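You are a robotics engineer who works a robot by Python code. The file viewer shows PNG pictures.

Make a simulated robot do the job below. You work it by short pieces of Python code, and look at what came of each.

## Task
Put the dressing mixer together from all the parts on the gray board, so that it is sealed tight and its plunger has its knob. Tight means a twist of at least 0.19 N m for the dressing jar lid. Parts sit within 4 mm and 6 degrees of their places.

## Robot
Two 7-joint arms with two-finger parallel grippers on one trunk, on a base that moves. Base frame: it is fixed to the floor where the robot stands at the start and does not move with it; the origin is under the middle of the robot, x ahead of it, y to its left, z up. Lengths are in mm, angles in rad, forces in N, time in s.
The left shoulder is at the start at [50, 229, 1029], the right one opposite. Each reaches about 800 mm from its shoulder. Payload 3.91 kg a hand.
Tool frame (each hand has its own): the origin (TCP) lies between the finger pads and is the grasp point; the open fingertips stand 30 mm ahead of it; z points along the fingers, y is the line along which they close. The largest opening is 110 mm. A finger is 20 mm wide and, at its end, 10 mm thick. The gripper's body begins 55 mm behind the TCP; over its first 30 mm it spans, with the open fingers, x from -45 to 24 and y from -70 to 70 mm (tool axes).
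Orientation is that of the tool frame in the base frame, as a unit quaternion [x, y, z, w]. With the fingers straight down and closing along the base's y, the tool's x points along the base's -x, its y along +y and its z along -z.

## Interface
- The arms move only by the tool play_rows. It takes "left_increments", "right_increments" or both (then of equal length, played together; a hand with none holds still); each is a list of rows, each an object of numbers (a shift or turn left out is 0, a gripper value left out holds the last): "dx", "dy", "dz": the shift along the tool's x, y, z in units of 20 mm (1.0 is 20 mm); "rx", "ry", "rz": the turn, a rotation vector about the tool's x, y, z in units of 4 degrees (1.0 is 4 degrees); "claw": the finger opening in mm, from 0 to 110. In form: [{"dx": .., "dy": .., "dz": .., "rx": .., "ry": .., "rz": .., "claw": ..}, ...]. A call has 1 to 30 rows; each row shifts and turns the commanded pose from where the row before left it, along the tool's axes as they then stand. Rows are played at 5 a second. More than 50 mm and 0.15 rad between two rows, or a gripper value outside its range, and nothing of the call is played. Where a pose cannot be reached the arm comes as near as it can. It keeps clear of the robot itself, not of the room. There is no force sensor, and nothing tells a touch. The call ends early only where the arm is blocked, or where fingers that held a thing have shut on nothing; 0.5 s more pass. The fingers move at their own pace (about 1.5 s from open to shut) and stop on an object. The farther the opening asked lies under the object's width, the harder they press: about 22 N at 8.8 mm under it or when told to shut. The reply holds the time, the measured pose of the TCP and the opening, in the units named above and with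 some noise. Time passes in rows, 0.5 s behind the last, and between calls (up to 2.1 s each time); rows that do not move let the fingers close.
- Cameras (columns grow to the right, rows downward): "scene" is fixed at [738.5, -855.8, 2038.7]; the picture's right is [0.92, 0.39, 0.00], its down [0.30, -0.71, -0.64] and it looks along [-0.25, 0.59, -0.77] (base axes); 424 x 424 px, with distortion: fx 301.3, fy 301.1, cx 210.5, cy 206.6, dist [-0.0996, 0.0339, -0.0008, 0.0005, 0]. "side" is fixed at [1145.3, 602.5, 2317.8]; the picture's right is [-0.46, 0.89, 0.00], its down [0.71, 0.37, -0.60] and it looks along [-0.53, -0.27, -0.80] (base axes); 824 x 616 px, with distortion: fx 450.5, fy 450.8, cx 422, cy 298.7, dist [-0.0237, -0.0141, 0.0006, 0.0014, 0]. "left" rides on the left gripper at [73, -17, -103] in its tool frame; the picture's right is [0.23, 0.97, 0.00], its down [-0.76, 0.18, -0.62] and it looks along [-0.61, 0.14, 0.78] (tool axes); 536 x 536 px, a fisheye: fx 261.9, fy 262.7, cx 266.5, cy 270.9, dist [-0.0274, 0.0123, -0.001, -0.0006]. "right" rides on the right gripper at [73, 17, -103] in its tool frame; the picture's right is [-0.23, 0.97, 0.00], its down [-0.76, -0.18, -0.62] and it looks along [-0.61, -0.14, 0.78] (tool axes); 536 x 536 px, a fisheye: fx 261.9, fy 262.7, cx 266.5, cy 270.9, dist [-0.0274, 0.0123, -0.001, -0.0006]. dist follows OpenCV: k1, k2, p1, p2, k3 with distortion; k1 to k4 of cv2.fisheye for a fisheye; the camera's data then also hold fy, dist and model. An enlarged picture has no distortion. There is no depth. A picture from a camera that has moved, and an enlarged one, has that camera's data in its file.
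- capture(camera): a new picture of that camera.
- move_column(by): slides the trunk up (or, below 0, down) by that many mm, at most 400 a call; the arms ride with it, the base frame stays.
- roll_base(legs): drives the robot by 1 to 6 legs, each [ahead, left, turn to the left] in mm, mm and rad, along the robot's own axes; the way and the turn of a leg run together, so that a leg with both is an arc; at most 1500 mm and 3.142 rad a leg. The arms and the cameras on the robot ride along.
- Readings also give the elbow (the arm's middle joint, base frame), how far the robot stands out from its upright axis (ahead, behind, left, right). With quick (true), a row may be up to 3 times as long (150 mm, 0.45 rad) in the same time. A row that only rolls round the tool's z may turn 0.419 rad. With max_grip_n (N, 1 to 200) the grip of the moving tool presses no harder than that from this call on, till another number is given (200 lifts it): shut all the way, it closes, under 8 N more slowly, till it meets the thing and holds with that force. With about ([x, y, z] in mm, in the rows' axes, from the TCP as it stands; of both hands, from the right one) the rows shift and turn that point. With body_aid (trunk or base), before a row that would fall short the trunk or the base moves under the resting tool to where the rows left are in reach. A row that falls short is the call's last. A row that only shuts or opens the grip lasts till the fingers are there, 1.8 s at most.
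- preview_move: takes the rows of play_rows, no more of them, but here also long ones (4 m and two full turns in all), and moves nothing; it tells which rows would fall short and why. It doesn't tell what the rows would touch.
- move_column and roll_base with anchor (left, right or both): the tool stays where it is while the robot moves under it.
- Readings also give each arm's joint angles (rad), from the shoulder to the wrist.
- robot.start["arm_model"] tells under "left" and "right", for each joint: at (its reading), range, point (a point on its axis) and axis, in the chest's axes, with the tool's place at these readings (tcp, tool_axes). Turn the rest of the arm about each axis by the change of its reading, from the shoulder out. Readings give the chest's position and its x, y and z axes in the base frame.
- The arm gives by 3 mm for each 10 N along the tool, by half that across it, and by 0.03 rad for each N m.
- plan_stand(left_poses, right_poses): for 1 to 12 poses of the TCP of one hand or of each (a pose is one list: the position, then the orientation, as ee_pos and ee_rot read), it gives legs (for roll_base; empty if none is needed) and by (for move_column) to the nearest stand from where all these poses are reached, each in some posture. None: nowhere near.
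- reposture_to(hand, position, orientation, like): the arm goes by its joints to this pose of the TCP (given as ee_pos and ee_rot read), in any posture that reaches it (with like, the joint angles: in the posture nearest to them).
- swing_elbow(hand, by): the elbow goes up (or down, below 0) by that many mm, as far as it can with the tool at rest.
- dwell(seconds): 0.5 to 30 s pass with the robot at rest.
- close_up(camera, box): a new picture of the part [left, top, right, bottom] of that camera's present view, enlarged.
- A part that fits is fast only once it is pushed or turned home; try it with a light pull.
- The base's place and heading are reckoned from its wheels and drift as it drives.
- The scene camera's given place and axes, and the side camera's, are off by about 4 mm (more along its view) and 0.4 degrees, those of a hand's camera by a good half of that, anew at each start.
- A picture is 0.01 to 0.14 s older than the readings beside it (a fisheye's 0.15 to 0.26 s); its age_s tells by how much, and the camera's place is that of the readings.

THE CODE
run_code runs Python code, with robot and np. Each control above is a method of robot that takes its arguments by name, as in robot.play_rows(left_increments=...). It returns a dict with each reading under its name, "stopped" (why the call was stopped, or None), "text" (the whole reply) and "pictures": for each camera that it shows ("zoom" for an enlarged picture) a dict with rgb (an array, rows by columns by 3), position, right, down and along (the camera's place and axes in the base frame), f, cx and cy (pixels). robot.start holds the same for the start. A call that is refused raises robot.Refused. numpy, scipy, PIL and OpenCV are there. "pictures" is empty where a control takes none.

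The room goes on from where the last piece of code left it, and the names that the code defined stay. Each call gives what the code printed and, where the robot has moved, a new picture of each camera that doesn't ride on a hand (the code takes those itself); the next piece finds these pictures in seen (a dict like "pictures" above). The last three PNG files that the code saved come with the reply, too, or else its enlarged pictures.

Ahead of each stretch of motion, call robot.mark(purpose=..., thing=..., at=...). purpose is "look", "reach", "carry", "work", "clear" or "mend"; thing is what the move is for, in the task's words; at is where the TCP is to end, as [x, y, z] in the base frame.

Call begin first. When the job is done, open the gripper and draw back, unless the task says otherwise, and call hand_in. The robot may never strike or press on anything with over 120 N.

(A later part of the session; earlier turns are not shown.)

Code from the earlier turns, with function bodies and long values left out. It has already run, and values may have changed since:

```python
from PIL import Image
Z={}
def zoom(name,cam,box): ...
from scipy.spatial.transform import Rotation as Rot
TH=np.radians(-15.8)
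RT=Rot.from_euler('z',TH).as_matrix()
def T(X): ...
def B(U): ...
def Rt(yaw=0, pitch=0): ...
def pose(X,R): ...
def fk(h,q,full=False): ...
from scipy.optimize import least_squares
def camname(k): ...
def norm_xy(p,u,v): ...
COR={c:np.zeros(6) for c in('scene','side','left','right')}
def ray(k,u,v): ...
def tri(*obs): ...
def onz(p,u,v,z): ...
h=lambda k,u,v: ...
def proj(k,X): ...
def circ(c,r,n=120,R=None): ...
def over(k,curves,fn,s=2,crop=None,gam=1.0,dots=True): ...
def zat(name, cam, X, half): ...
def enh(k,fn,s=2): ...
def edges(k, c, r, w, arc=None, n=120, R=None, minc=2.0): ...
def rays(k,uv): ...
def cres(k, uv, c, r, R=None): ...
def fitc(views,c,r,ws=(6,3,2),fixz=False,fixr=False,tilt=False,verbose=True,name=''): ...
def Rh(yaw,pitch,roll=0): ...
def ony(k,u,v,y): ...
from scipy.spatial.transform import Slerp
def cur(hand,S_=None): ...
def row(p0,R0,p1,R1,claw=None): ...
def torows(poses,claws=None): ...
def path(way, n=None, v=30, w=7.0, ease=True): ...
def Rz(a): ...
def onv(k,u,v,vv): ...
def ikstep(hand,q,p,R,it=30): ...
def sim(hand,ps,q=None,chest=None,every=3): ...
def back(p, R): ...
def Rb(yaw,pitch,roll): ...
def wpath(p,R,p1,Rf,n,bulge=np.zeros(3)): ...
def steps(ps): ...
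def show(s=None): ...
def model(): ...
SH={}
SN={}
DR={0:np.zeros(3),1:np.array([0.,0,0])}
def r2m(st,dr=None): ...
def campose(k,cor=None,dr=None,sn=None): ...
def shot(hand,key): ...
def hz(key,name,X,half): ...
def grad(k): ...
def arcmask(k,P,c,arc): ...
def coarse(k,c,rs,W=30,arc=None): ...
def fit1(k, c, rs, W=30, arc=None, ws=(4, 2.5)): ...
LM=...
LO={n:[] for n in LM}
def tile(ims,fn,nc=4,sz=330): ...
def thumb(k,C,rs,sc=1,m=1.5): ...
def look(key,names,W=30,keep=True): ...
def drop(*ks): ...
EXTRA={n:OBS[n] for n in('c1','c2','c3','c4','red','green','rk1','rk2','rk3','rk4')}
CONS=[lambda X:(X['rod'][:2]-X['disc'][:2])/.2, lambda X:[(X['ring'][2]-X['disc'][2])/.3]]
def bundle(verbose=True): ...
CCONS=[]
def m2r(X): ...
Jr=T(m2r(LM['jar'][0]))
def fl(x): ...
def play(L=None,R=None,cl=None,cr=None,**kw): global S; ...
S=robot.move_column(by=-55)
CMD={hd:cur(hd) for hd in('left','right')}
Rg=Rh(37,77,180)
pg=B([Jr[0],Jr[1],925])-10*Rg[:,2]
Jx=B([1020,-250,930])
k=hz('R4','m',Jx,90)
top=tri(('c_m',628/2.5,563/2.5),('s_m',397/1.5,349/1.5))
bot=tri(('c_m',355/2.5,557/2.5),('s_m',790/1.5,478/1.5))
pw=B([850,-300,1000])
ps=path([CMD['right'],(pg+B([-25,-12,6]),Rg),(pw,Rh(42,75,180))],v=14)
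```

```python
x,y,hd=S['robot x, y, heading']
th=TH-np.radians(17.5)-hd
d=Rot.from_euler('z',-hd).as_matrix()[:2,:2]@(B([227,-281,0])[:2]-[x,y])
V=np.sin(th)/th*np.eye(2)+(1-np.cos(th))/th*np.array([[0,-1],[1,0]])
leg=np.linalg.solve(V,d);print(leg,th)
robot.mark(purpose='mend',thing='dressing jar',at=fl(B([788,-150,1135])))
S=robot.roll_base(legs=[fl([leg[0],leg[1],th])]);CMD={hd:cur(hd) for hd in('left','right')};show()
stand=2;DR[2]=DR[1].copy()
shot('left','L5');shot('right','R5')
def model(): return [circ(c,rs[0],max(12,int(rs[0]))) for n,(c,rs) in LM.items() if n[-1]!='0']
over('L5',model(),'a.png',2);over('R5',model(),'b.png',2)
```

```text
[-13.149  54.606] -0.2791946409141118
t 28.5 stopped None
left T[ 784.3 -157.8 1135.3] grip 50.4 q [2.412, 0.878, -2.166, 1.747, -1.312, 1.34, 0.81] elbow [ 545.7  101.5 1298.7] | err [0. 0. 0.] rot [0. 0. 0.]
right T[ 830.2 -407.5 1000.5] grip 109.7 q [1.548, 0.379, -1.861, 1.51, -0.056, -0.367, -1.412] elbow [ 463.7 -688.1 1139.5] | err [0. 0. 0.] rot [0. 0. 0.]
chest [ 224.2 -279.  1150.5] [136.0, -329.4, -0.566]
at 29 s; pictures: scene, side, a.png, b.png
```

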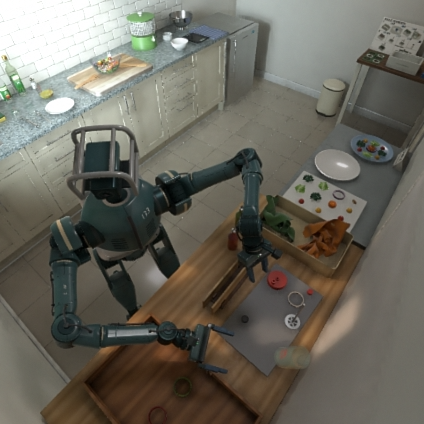

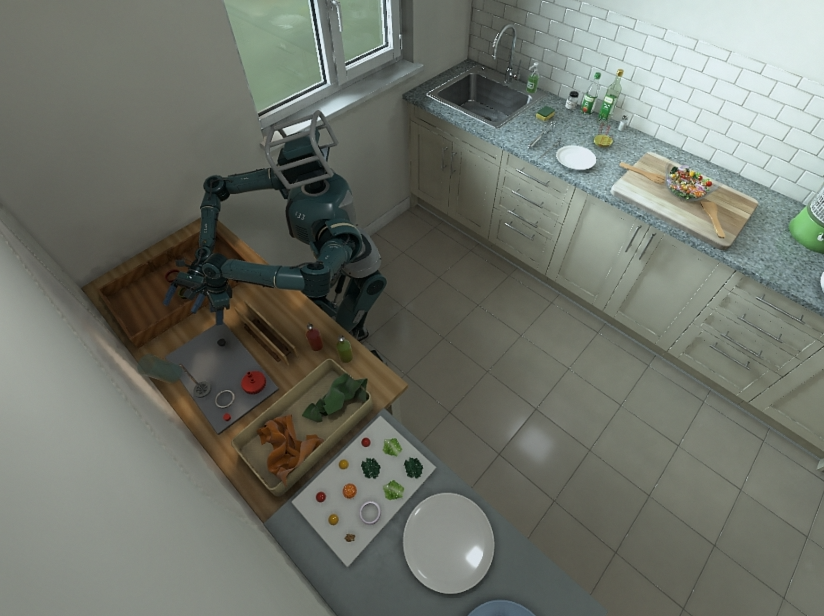

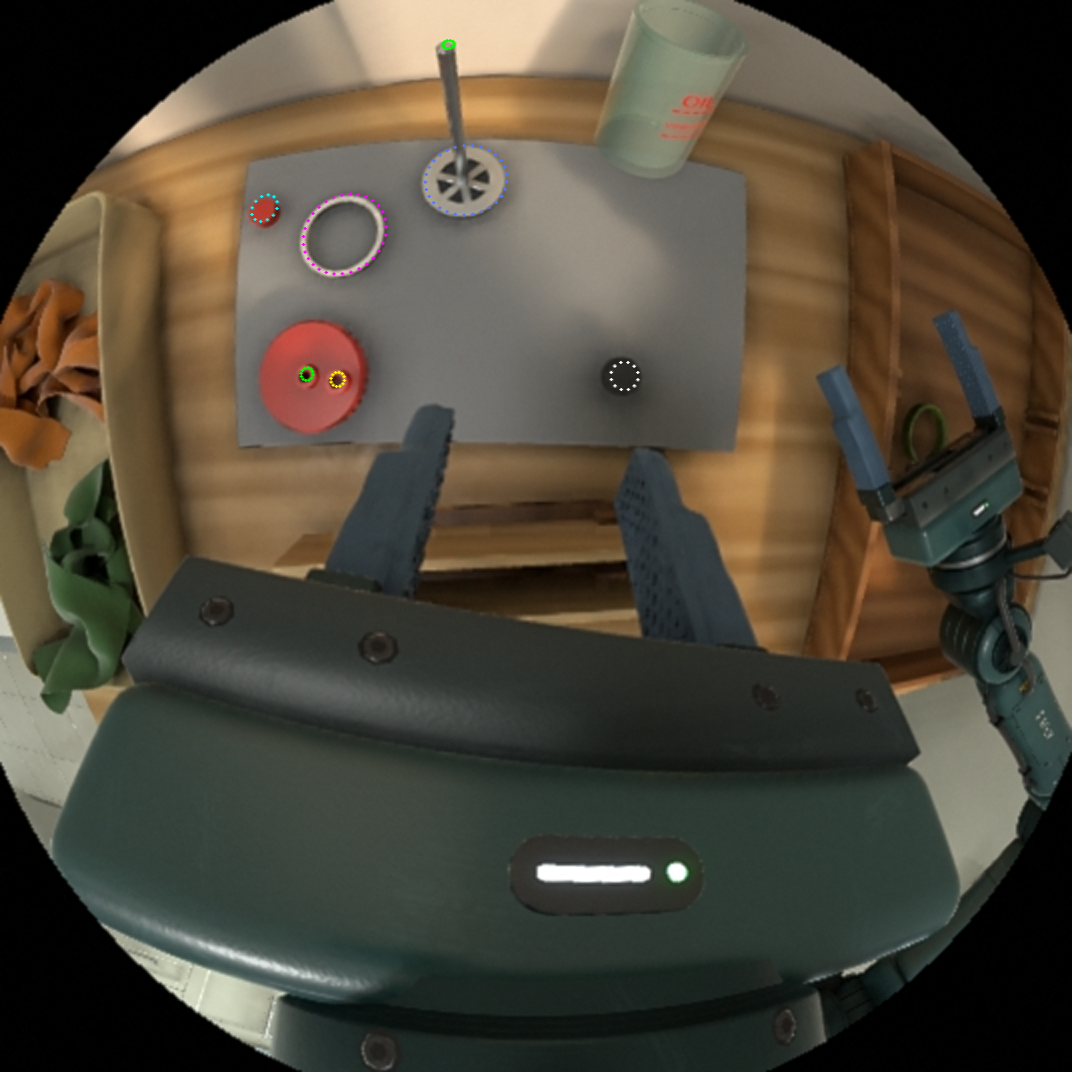

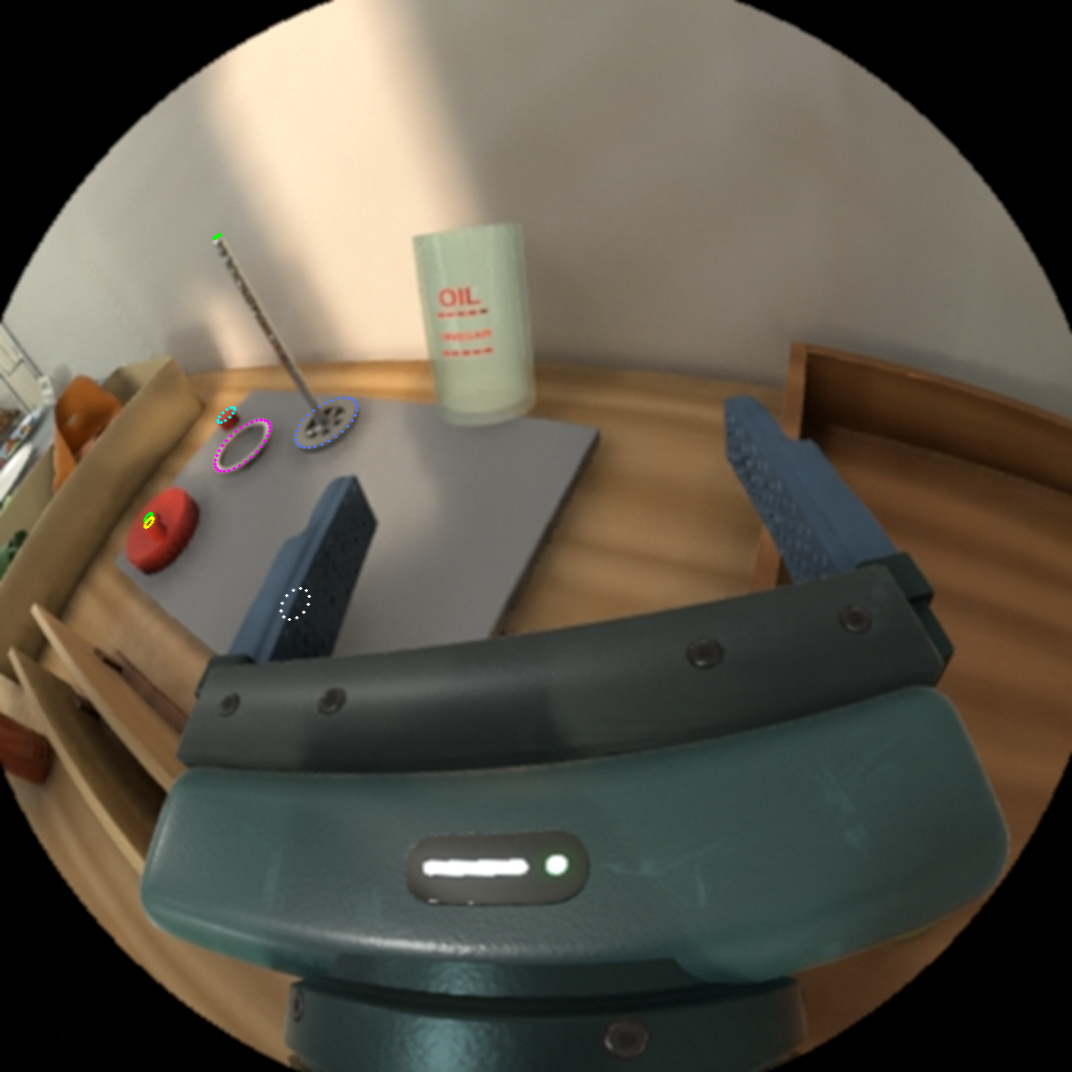

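```python
shot('left','L5');shot('right','R5')
tile(look('L5',['cap','ring','disc','hole','spout','knob','rod'],25)+look('R5',['cap','ring','disc'],40),'c.png',5,260)
SIGN=np.array([.8,.8,.5,.002,.002,.002])
def bundle(verbose=True):
    O={**EXTRA,**{n:o for n,o in LO.items() if len(o)>=2}};names=list(O);cams=list(COR)
    shots=sorted({SH[k] for o in O.values() for k,_,_ in o if k in SH});st=[s for s in DR if s]
    X0=np.concatenate([LM[n][0] if n in LM else tri(*O[n])[0] for n in names])
    nx={n:[np.append(norm_xy(Z[k],u,v),1) for k,u,v in O[n]] for n in names}
    i1=24;i2=i1+3*len(st);i3=i2+6*len(shots)
    def unpack(x): return {c:x[6*i:6*i+6] for i,c in enumerate(cams)},{0:np.zeros(3),**{s:x[i1+3*i:i1+3*i+3] for i,s in enumerate(st)}},{s:x[i2+6*i:i2+6*i+6] for i,s in enumerate(shots)},{n:x[i3+3*j:i3+3*j+3] for j,n in enumerate(names)}
    def f(x):
        cor,dr,sn,X=unpack(x);r=[];cp={}
        for n in names:
            for (k,u,v),d in zip(O[n],nx[n]):
                kk=SH.get(k,camname(k))
                if kk not in cp: cp[kk]=campose(k,cor,dr,sn)
                o,M=cp[kk];e=M.T@(X[n]-o);L=np.linalg.norm(e)
                r+=list((e-L*d/np.linalg.norm(d))/(1.0 if n in EXTRA else (.12 if k in SH else .15)))
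        for c in cams: r+=list(cor[c]/(np.array([3,3,5,.005,.005,.005])*(1 if c in('scene','side') else .55)))
        for s in shots: r+=list(sn[s]/SIGN)
        for s in st: r+=list(dr[s]/np.array([20,20,.03]))
        for cf in CONS: r+=list(cf(X))
        for cf in CCONS: r+=list(cf(cor))
        return np.array(r)
    x0=np.concatenate([COR[c] for c in cams]+[DR[s] for s in st]+[SN[s]['n'] for s in shots]+[X0])
    s=least_squares(f,x0,loss='soft_l1',f_scale=2,x_scale='jac',max_nfev=15)
    cor,dr,sn,X=unpack(s.x);COR.update(cor);DR.update(dr)
    sd=np.sqrt(np.diag(np.linalg.pinv(s.jac.T@s.jac)));cs,ds,_,Xs=unpack(sd)
    for k in sn:SN[k]['n']=sn[k]
    for n in names:
        if n in LM: LM[n]=(X[n],LM[n][1])
    if verbose:
        for c in cams:print(c,COR[c][:3].round(2),np.degrees(COR[c][3:]).round(2),'sd',cs[c][:3].round(2))
        print('drift',{k:(v[:2].round(2),np.degrees(v[2]).round(2)) for k,v in DR.items()})
        for k in shots: print(k,(RT.T@sn[k][:3]).round(2),np.degrees(RT.T@sn[k][3:]).round(2),end=' | ')
        print()
        for n in names:
            if n in LM: print(n,T(X[n]),'reck',T(m2r(X[n])),tri(*O[n])[1])
bundle()
top=tri(('c_m',624/2.5,566/2.5),('s_m',395/1.5,344/1.5))[0];ax=B([.323,-.012,.946]);ax/=np.linalg.norm(ax)
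def axR(a): return Rot.align_vectors([a],[[0,0,1.]])[0].as_matrix()
kj=hz('L5','jar',top-60*ax,85)
def fitbody(specs,c,a,ws=(5,3,2),prior=None,minc=2.0):
    # specs: (picture, radius, height along the axis, arc); gives centre and axis
    x=np.array([*c,a[0]/a[2],a[1]/a[2]],float);A=lambda y:np.array([y[3],y[4],1])/np.linalg.norm([y[3],y[4],1])
    for w in ws:
        E=[edges(k,x[:3]+hh*A(x),r,w,arc,R=axR(A(x)),minc=minc) for k,r,hh,arc in specs]
        def f(y):
            R=axR(A(y));return np.concatenate([cres(k,e,y[:3]+hh*A(y),r,R) for (k,r,hh,arc),e in zip(specs,E) if len(e)]+([prior(y)] if prior else []))
        s=least_squares(f,x,loss='cauchy',f_scale=max(.5,w/5),x_scale='jac');x=s.x
    print('fit',T(x[:3]),'axis',(RT.T@A(x)).round(4),[len(e) for e in E],'rms',np.sqrt(np.mean(s.fun**2)).round(2))
    return x[:3],A(x)
sp=[(k,r,hh,None) for k in('c_m','s_m') for r,hh in((35.9,0),(32.4,0),(30.9,-121))]+[(kj,35.9,0,None),(kj,32.4,0,None)]
top,ax=fitbody(sp,top,ax)
cv=[circ(top+hh*ax,r,60,axR(ax)) for r,hh in((35.9,0),(30.9,-121),(35.9,-129))]
over(kj,cv,'a.png',2);over('s_m',cv,'b.png',1.2)
```

```text
L5_cap d [-2.38  1.79] scale 1.005 119 0.02
L5_ring d [-2.13  1.45] scale 1.005 240 0.23
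L5_disc d [-1.54  1.37] scale 1.006 115 0.02
L5_hole d [-2.53  1.02] scale 1.006 240 0.04
L5_spout d [-2.39  0.85] scale 1.006 240 0.03
L5_knob d [-0.97 -3.16] scale 1.002 34 0.66
L5_rod d [-0.91  1.1 ] scale 1.045 80 0.17
R5_cap d [-1.99 -2.81] scale 0.99 116 0.01
R5_ring d [-1.34 -2.25] scale 0.992 240 0.24
R5_disc d [-1.18 -1.11] scale 0.995 114 0.22
scene [-0.09  1.26 -8.16] [-0.19  0.1   0.06] sd [2.16 1.92 3.6 ]
side [0.72 2.77 7.  ] [ 0.19  0.09 -0.04] sd [2.3  2.47 4.06]
left [-0.02  0.67  2.12] [ 0.24 -0.06  0.15] sd [1.21 1.27 1.36]
right [-0.12 -0.95 -1.59] [ 0.02 -0.19 -0.08] sd [1.23 1.14 1.55]
drift {0: (array([0., 0.]), np.float64(0.0)), 1: (array([-5.46,  4.69]), np.float64(-0.33)), 2: (array([-5.06,  3.23]), np.float64(-0.67))}
L0 [-0.13  0.05  0.25] [-0.05 -0.08  0.01] | L2 [-0.29 -0.63  0.28] [-0.07 -0.1  -0.06] | L3 [-0.06  0.89  0.06] [ 0.08 -0.    0.01] | L5 [ 0.18 -0.21 -0.79] [-0.05 -0.07 -0.07] | R0 [ 0.03 -0.    0.01] [ 0.   -0.   -0.01] | R2 [ 0.25 -0.45 -0.49] [-0.03 -0.02  0.  ] | R3 [0.05 0.24 0.21] [-0.    0.04  0.01] | R5 [-0.18  0.21  0.35] [ 0.08 -0.02  0.08] | 
hole [819.5 -16.9 901.1] reck [823.6 -19.6 901.1] [0.0, 0.1, 0.0, 0.0, 0.1]
spout [813.3 -42.1 909.1] reck [817.7 -44.9 909.1] [0.0, 0.1, 0.1, 0.0, 0.1]
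cap [955.1  22.8 885.9] reck [958.7  21.7 885.9] [0.0, 0.0, 0.0, 0.0, 0.0, 0.0, 0.1, 0.0]
ring [923.8 -40.4 880.8] reck [928.2 -41.9 880.8] [0.0, 0.0, 0.1, 0.1, 0.0, 0.0, 0.1, 0.1]
disc [ 958.4 -129.8  880.7] reck [ 963.8 -130.9  880.7] [0.0, 0.0, 0.1, 0.2, 0.1, 0.0, 0.2, 0.1]
knob [ 807.6 -238.7  896.2] reck [ 814.3 -241.6  896.2] [0.3, 0.5, 1.0, 1.5]
rod [ 958.5 -129.9 1058.1] reck [ 963.9 -131.  1058.1] [0.1, 0.0, 0.1, 0.1]
jar0 [ 928.3 -236.2 1002.2] reck [ 935.  -237.6 1002.2] [0.1, 0.0, 0.1, 0.2, 0.0, 0.1]
fit [1037.5 -266.4  994.3] axis [ 0.312 -0.014  0.95 ] [105, 105, 94, 104, 93, 81, 109, 105] rms 0.69
at 29 s; pictures: c.png, a.png, b.png
```

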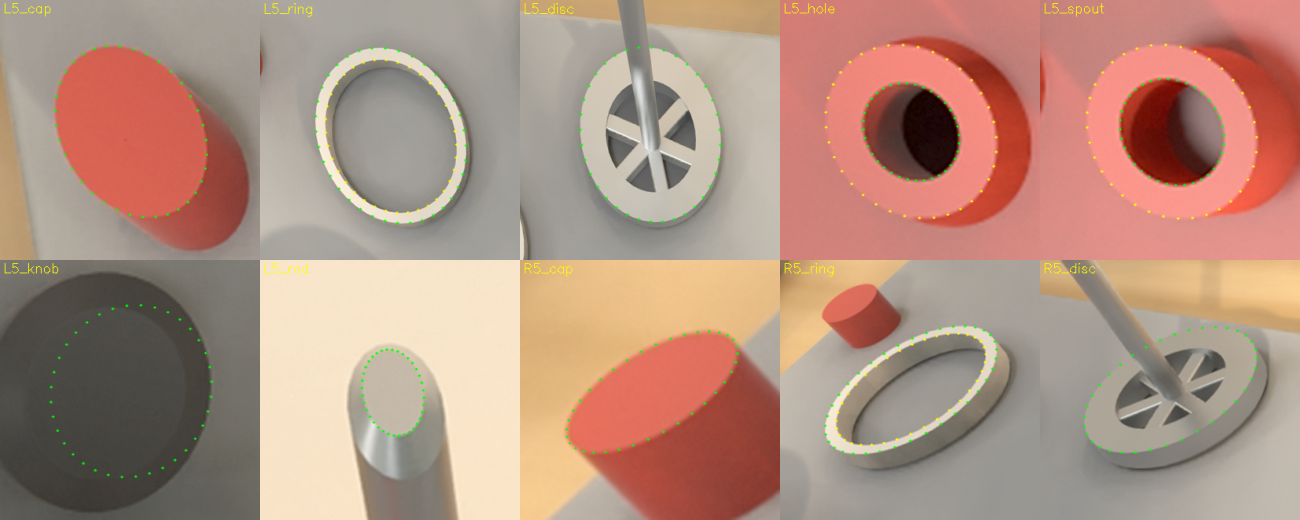

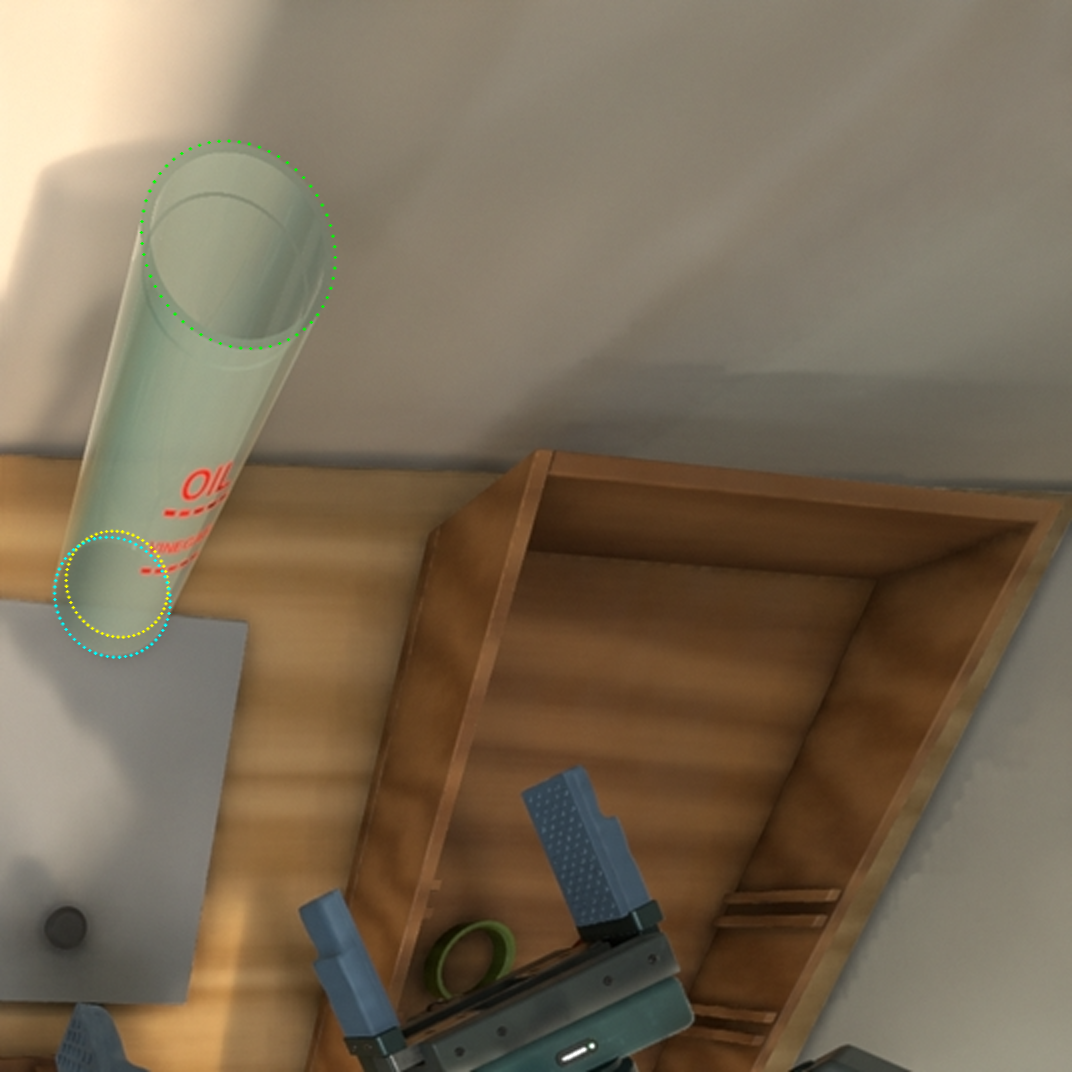

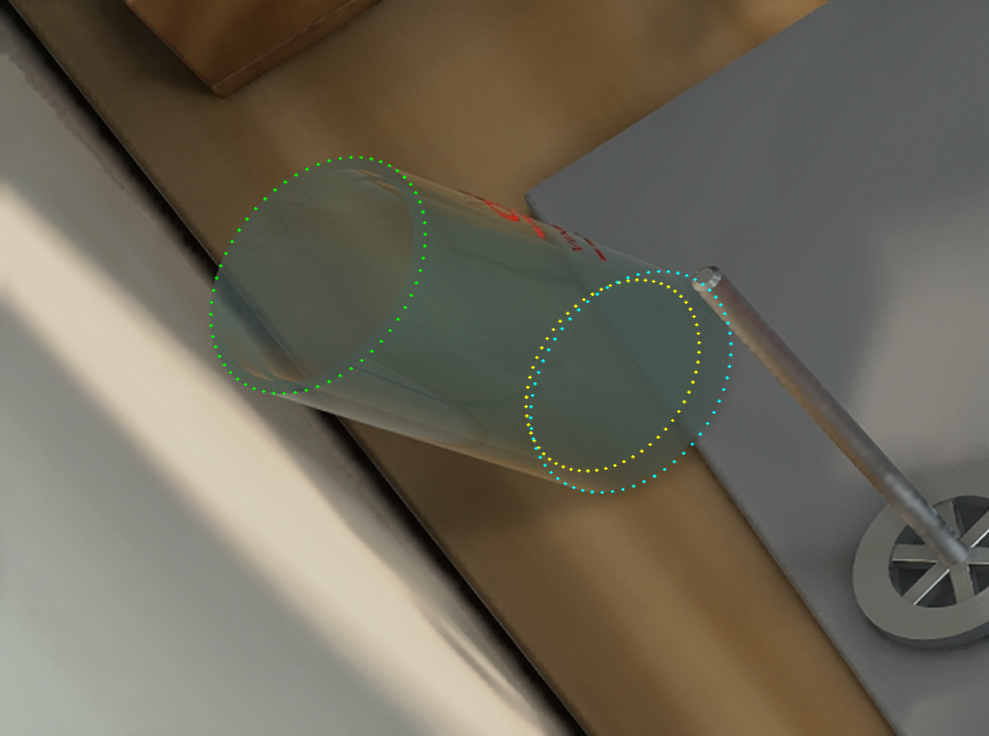

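```python
drop('L5_knob')
def d2r(a): return r2m(stand)[0].T@a
Rup=Rh(-8,66,180);Rj=axR(d2r(ax));Rgl=Rj@Rup;G=m2r(top-38*ax);pgl=G-8*Rgl[:,2]
pre=pgl-65*Rgl[:,2]
ps=path([CMD['left'],(B([900,-240,1075]),Rh(-11,42,180)),(pre,Rgl)],v=20,w=4)
q=sim('left',ps);sim('left',[(pgl,Rgl),(B([892,-248,964])-8*Rup[:,2],Rup)],q,every=1)
print(robot.preview_move(left_increments=torows(ps+[(pgl,Rgl)]))['text'])
robot.mark(purpose='mend',thing='dressing jar',at=fl(pgl))
play(L=ps,cl=110)
shot('left','L6');over('L6',cv,'a.png',2)
shot('right','R6');over('R6',cv,'b.png',2)
```

```text
0 [ 2.41  0.88 -2.17  1.75 -1.31  1.34  0.81] err 0.0 tcp [ 784. -158. 1135.] elbow [ 546.  101. 1300.] D 422
3 [ 2.35  0.8  -2.17  1.7  -1.4   1.21  0.88] err 0.0 tcp [ 814. -186. 1124.] elbow [ 562.   78. 1302.] D 432
6 [ 2.24  0.7  -2.2   1.63 -1.57  1.03  0.99] err 0.0 tcp [ 860. -220. 1100.] elbow [ 584.   46. 1296.] D 448
9 [ 2.14  0.61 -2.23  1.53 -1.77  0.87  1.14] err 0.0 tcp [ 904. -242. 1072.] elbow [ 604.   18. 1282.] D 468
12 [ 2.    0.52 -2.25  1.34 -1.85  0.76  1.2 ] err 0.0 tcp [ 949. -254. 1036.] elbow [ 625.  -14. 1254.] D 503
15 [ 1.9   0.46 -2.25  1.19 -1.9   0.68  1.23] err 0.0 tcp [ 979. -257. 1007.] elbow [ 636.  -35. 1230.] D 527
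0 [ 1.69  0.32 -2.2   0.8  -1.73  0.59  0.97] err 0.0 tcp [1027. -265.  964.] elbow [ 648.  -82. 1175.] D 578
1 [ 1.9   0.6  -2.2   1.3  -1.73  0.58  0.95] err 0.504 tcp [ 885. -247.  967.] elbow [ 628.    8. 1225.] D 511
every row is in reach
t 31.9 stopped None
left T[ 978.5 -257.1 1008.4] grip 109.4 q [1.859, 0.489, -2.161, 1.196, -1.944, 0.724, 1.196] elbow [ 635.5  -27.3 1216.6] | err [-0.72  0.15  1.23] rot [ 0.01 -0.13 -0.19]
right T[ 830.3 -407.2 1000.6] grip 109.7 q [1.55, 0.379, -1.862, 1.51, -0.054, -0.367, -1.412] elbow [ 463.7 -688.1 1139.5] | err [0.11 0.34 0.1 ] rot [-0.02 -0.01 -0.16]
chest [ 225.1 -279.5 1149.5] [136.1, -329.3, -0.566]
{"left joints allow a turn about the tool's z of": [4.189, -1.92]}
at 32 s; pictures: scene, side, a.png, b.png
```

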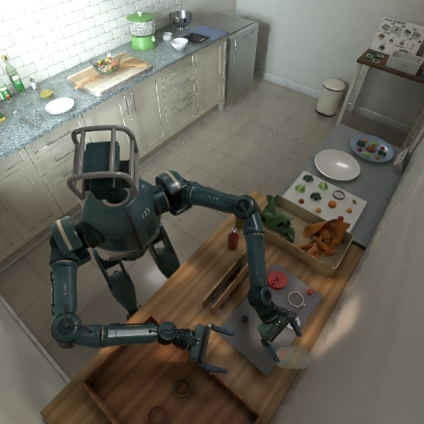

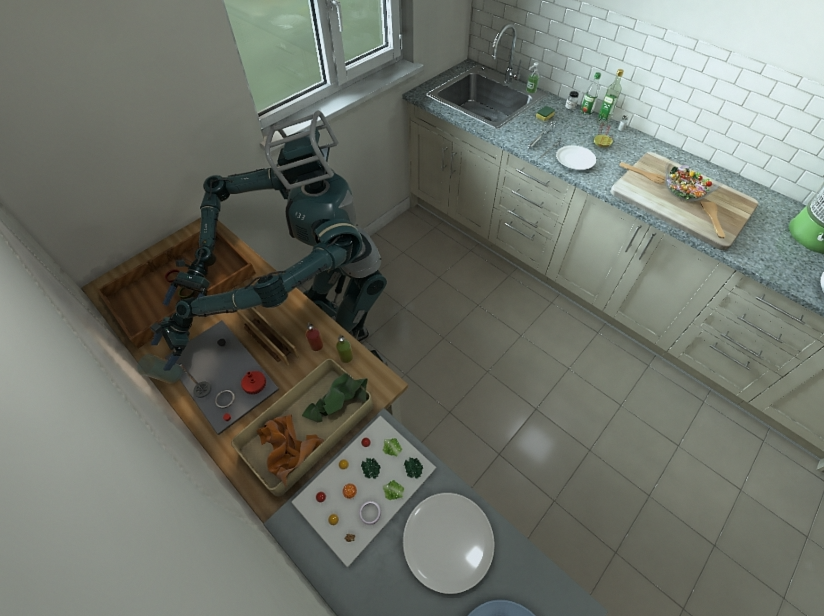

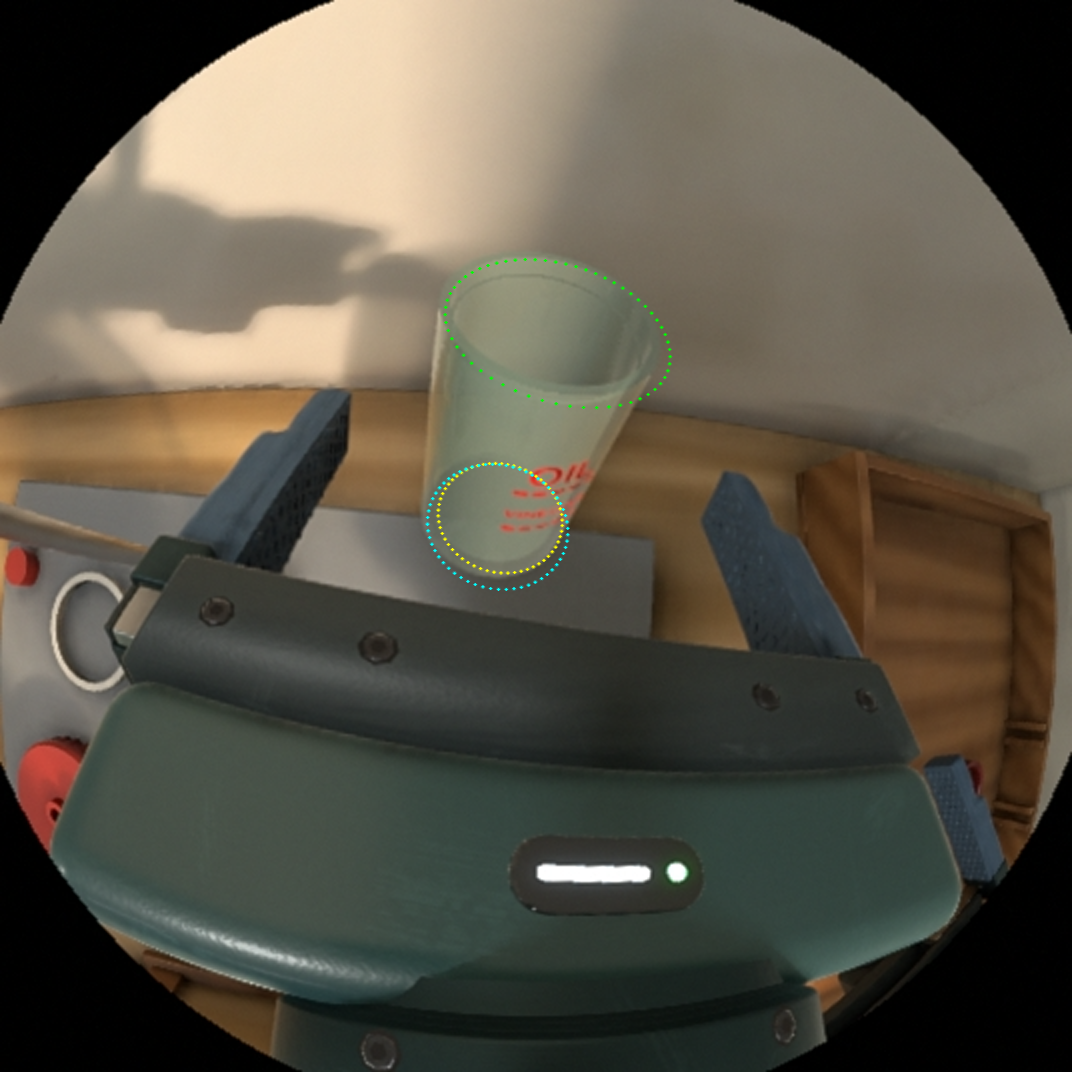

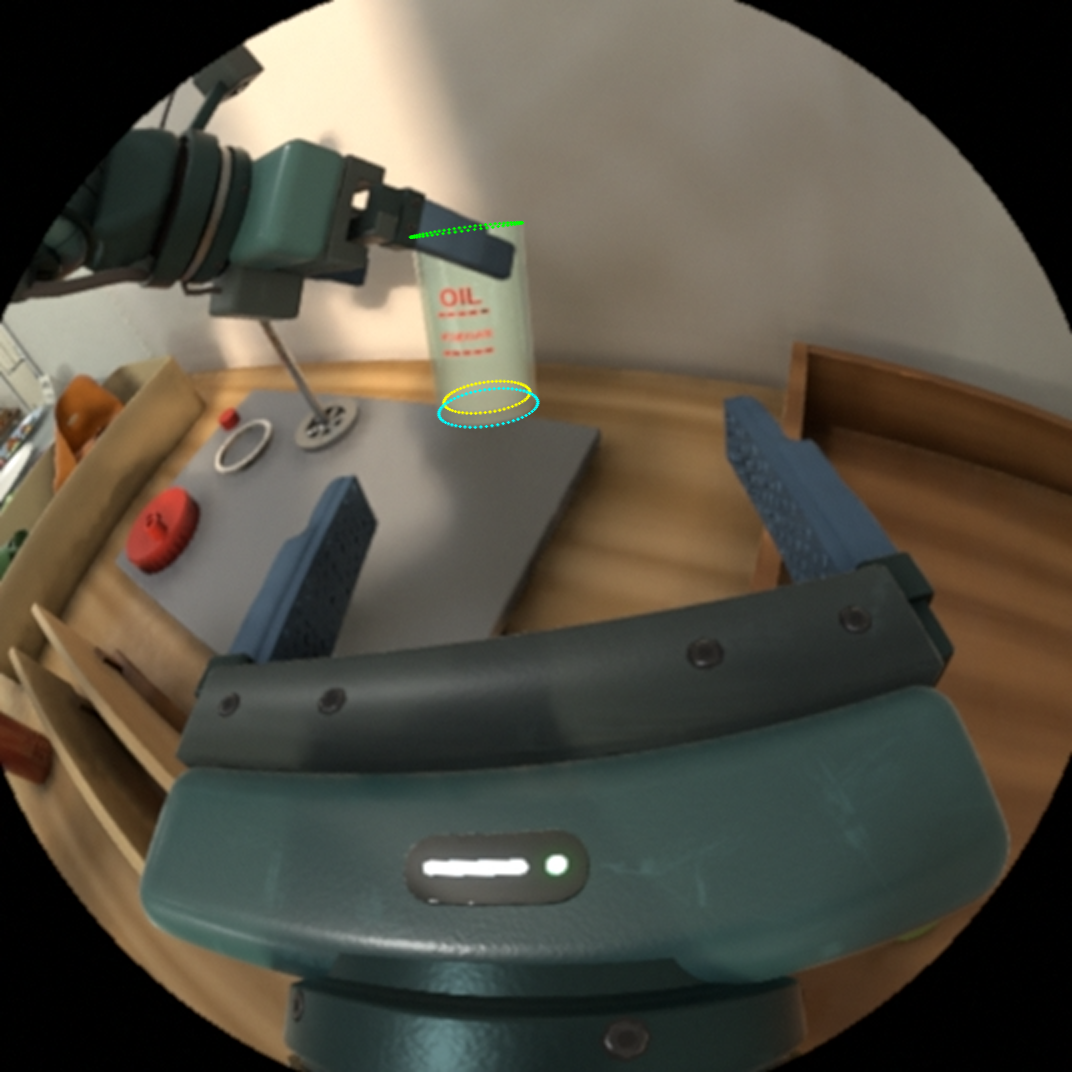

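```python
old=Z['L6'];shot('left','L6b');print(old['position'],Z['L6b']['position'],old['age_s'],Z['L6b']['age_s'])
over('L6b',cv+model(),'a.png',2)
tile(look('L6b',['cap','ring'],40,keep=False),'b.png',2)
```

```text
[ 855.3 -482.3 1130.9] [ 855.3 -482.3 1130.9] 0.237 0.237
L6b_cap d [ 6.45 -0.02] scale 0.992 118 0.25
L6b_ring d [6.53 0.54] scale 0.991 205 0.27
at 32 s; pictures: a.png, b.png
```

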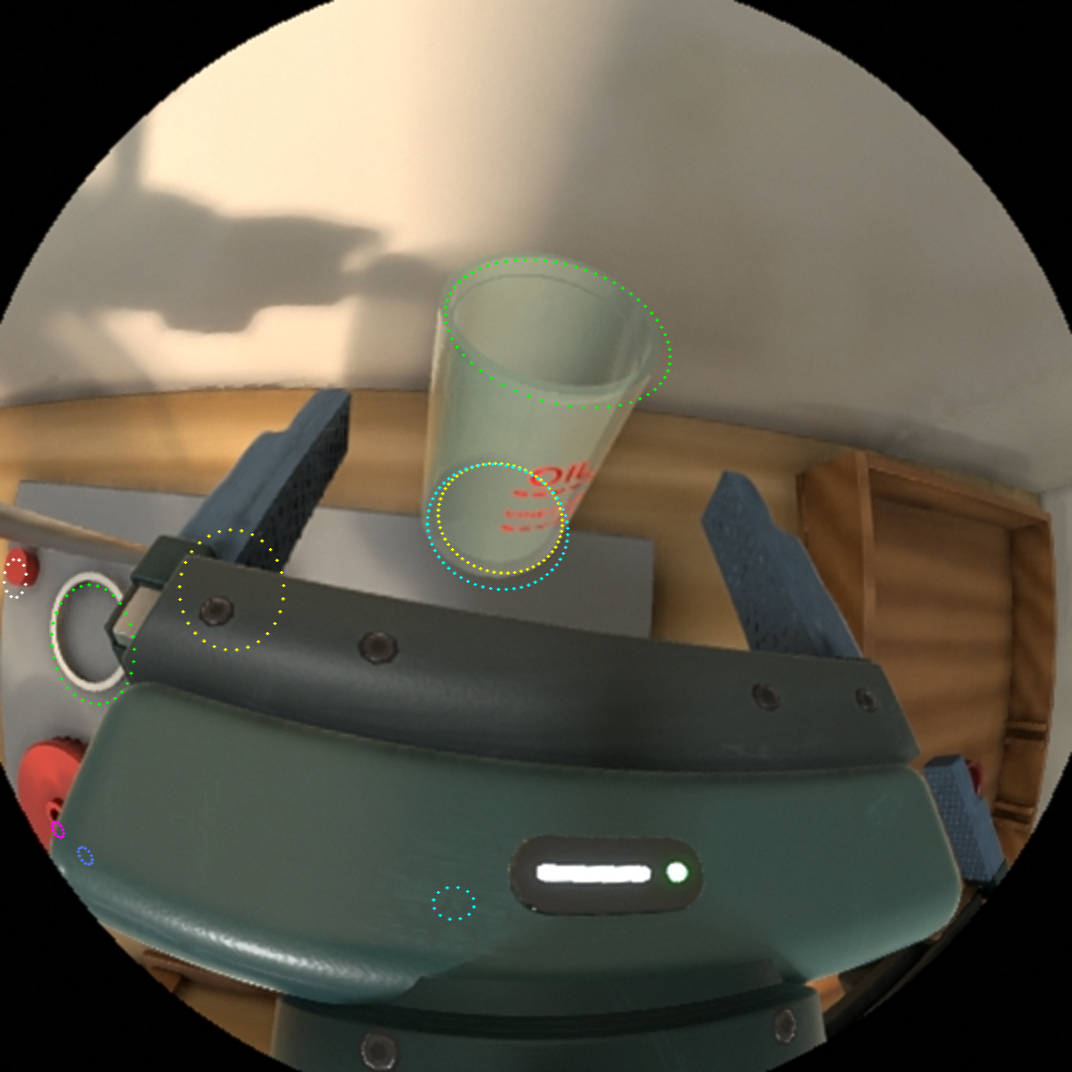

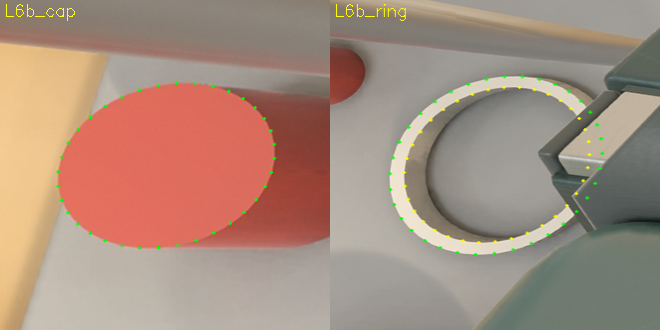

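```python
def hold(ps,n=2): return list(ps)+[ps[-1]]*n
ps=hold(path([CMD['left'],(pgl,Rgl)],v=14),1)
play(L=ps,cl=[110]*5+[90])
shot('left','L7');over('L7',cv+model(),'a.png',2)
shot('right','R7');k=hz('R7','j',G,90);over(k,cv,'b.png',2)
```

```text
t 33.5 stopped None
left T[1026.2 -264.5  963.1] grip 89.4 q [1.665, 0.34, -2.1, 0.801, -1.806, 0.627, 0.962] elbow [ 645.3  -75.4 1165.4] | err [-0.6   0.64 -0.5 ] rot [-0.04  0.07  0.19]
right T[ 830.4 -407.3 1000.5] grip 109.7 q [1.55, 0.379, -1.862, 1.51, -0.054, -0.367, -1.412] elbow [ 463.7 -688.1 1139.5] | err [0.14 0.25 0.  ] rot [-0.02 -0.01 -0.16]
chest [ 225.1 -279.6 1149.5] [136.1, -329.3, -0.566]
{"left joints allow a turn about the tool's z of": [3.84, -2.094]}
at 34 s; pictures: scene, side, a.png, b.png
```

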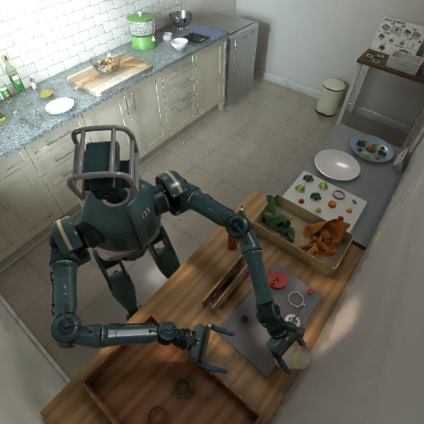

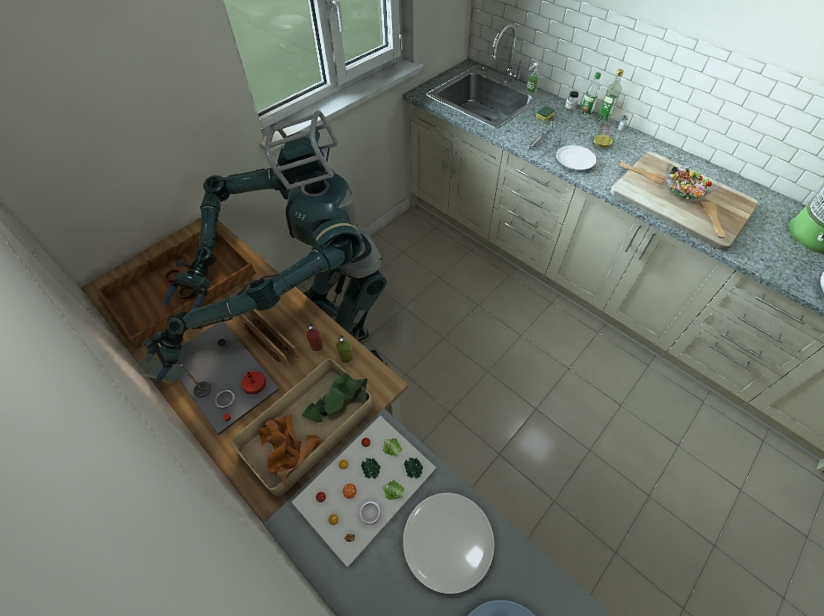

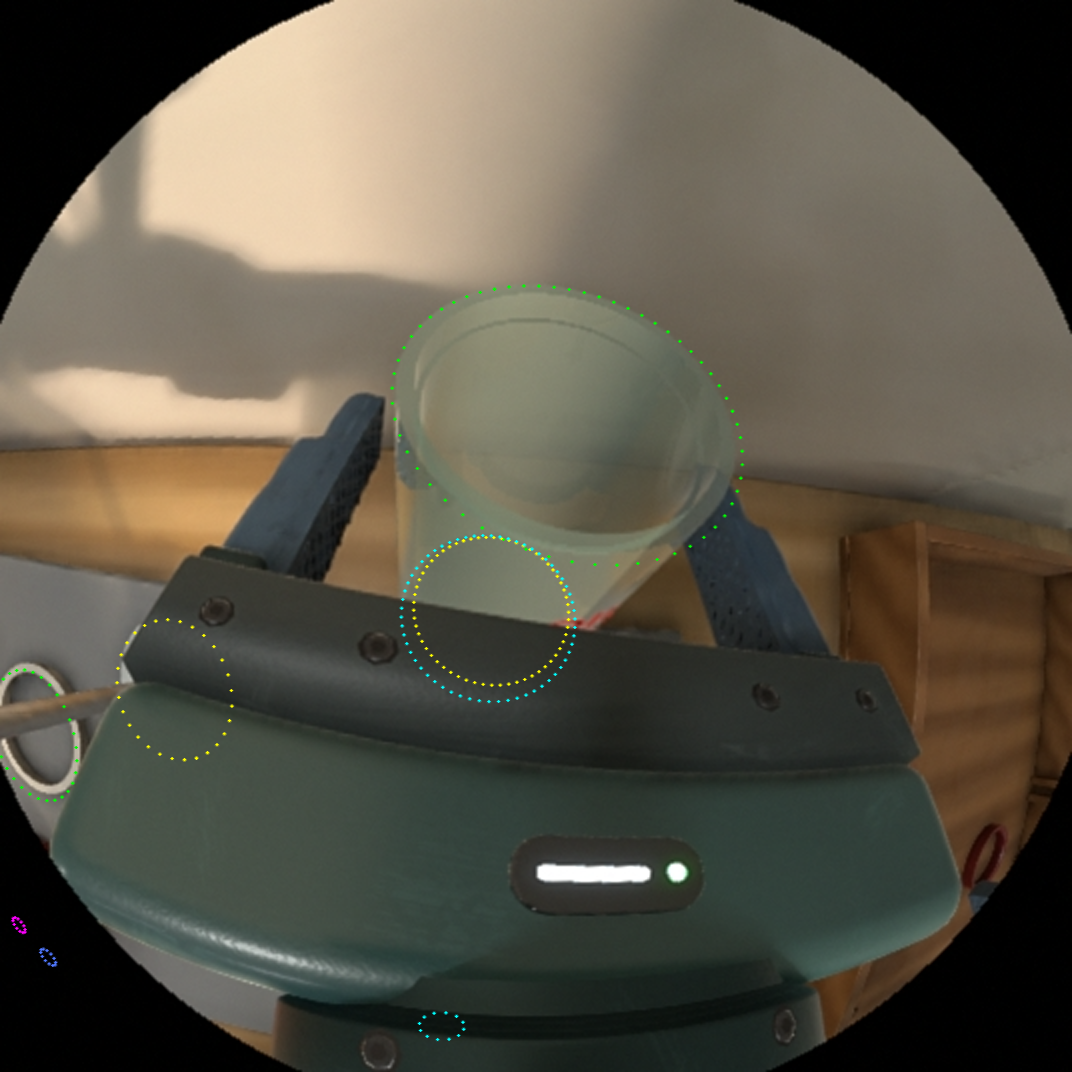

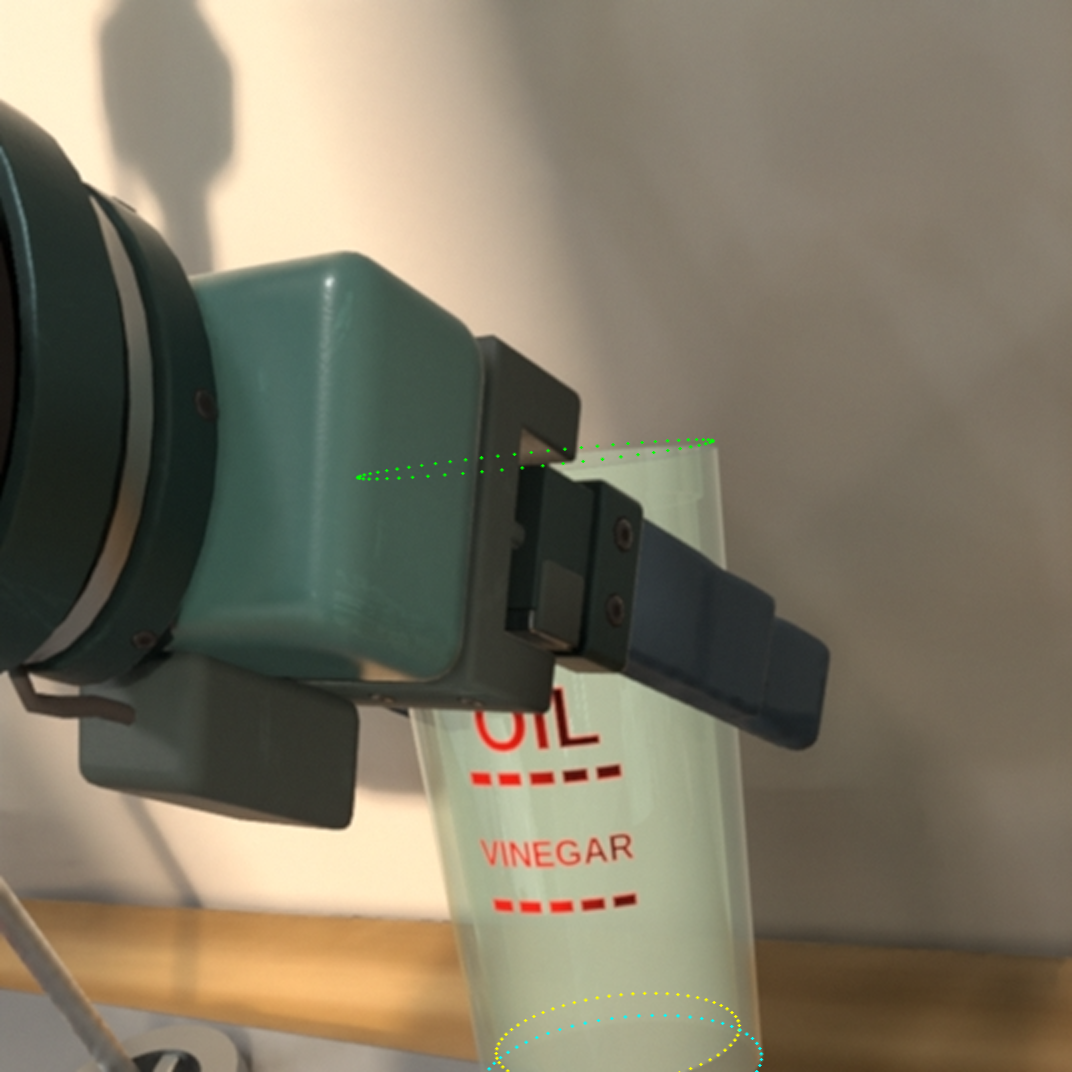

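```python
def tool2map(key,X): 
    s=SN[key];R,t=r2m(s['stand']);Rn=Rot.from_rotvec(s['n'][3:]).as_matrix();return (np.atleast_2d(X)@(Rn@s['R']).T+s['tcp']+s['n'][:3])@R.T+t
FING=[]
def fingers(key):
    w=S[SN[key]['hand']+'_grip_width']
    for sg in(-1,1): FING.append((hz(key,f'f{sg}',tool2map(key,[0,sg*(w/2+5),18])[0],24),sg,w))
fingers('L7');hz('L7','jar',top,48);look('L7',['ring'],40)
jt,jax=top.copy(),ax.copy()
robot.mark(purpose='mend',thing='dressing jar',at=fl(pgl))
play(L=[CMD['left']]*2,cl=60)
JP=B([892,-247,873.8+129-38])
pset=JP-8*Rup[:,2]
robot.mark(purpose='mend',thing='dressing jar',at=fl(pset))
Rmid=Slerp([0,1],Rot.from_matrix([Rgl,Rup]))(.25).as_matrix()
ps=hold(path([CMD['left'],(pgl+B([-14,1,28]),Rmid),(pset+B([35,-5,26]),Rup),(pset+[0,0,10],Rup)],v=13,w=3))
if S['left_grip_width']>66: play(L=ps)
shot('left','L8');shot('right','R8');fingers('L8')
top=tool2map('L8',Rgl.T@(m2r(jt)-pgl))[0];ax=np.array([0,0,1.])
cv=[circ(top+hh*ax,r,60,axR(ax)) for r,hh in((35.9,0),(30.9,-121),(35.9,-129))]
over('L8',cv+model(),'a.png',2);over('R8',cv+model(),'b.png',2)
```

```text
L7_ring d [ 3.86 -3.63] scale 0.984 212 0.09
t 34.3 stopped None
left T[1026.5 -262.5  964.5] grip 71.6 q [1.667, 0.342, -2.1, 0.801, -1.806, 0.627, 0.962] elbow [ 648.1  -74.7 1168.4] | err [-0.32  2.59  0.9 ] rot [-0.03 -0.08  0.18]
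right T[ 830.3 -407.1 1000.4] grip 109.7 q [1.55, 0.379, -1.862, 1.51, -0.054, -0.367, -1.412] elbow [ 463.7 -688.1 1139.5] | err [ 0.08  0.44 -0.1 ] rot [-0.02 -0.01 -0.16]
chest [ 225.1 -279.4 1149.5] [136.1, -329.2, -0.566]
{"left joints allow a turn about the tool's z of": [3.84, -2.094]}
t 37.8 stopped None
left T[ 884.6 -245.3  978.5] grip 71.6 q [1.785, 0.689, -2.162, 1.785, -2.826, 1.051, 1.902] elbow [ 627.3   32.6 1191.7] | err [-0.15  0.68  0.45] rot [-0.21  0.26  0.14]
right T[ 830.6 -407.3 1000.2] grip 109.7 q [1.55, 0.379, -1.862, 1.51, -0.054, -0.367, -1.412] elbow [ 463.7 -688.1 1139.5] | err [ 0.36  0.21 -0.3 ] rot [0. 0. 0.]
chest [ 225.4 -279.5 1149.7] [136.1, -329.3, -0.566]
{"left joints allow a turn about the tool's z of": [5.236, -1.222]}
at 38 s; pictures: scene, side, a.png, b.png
```

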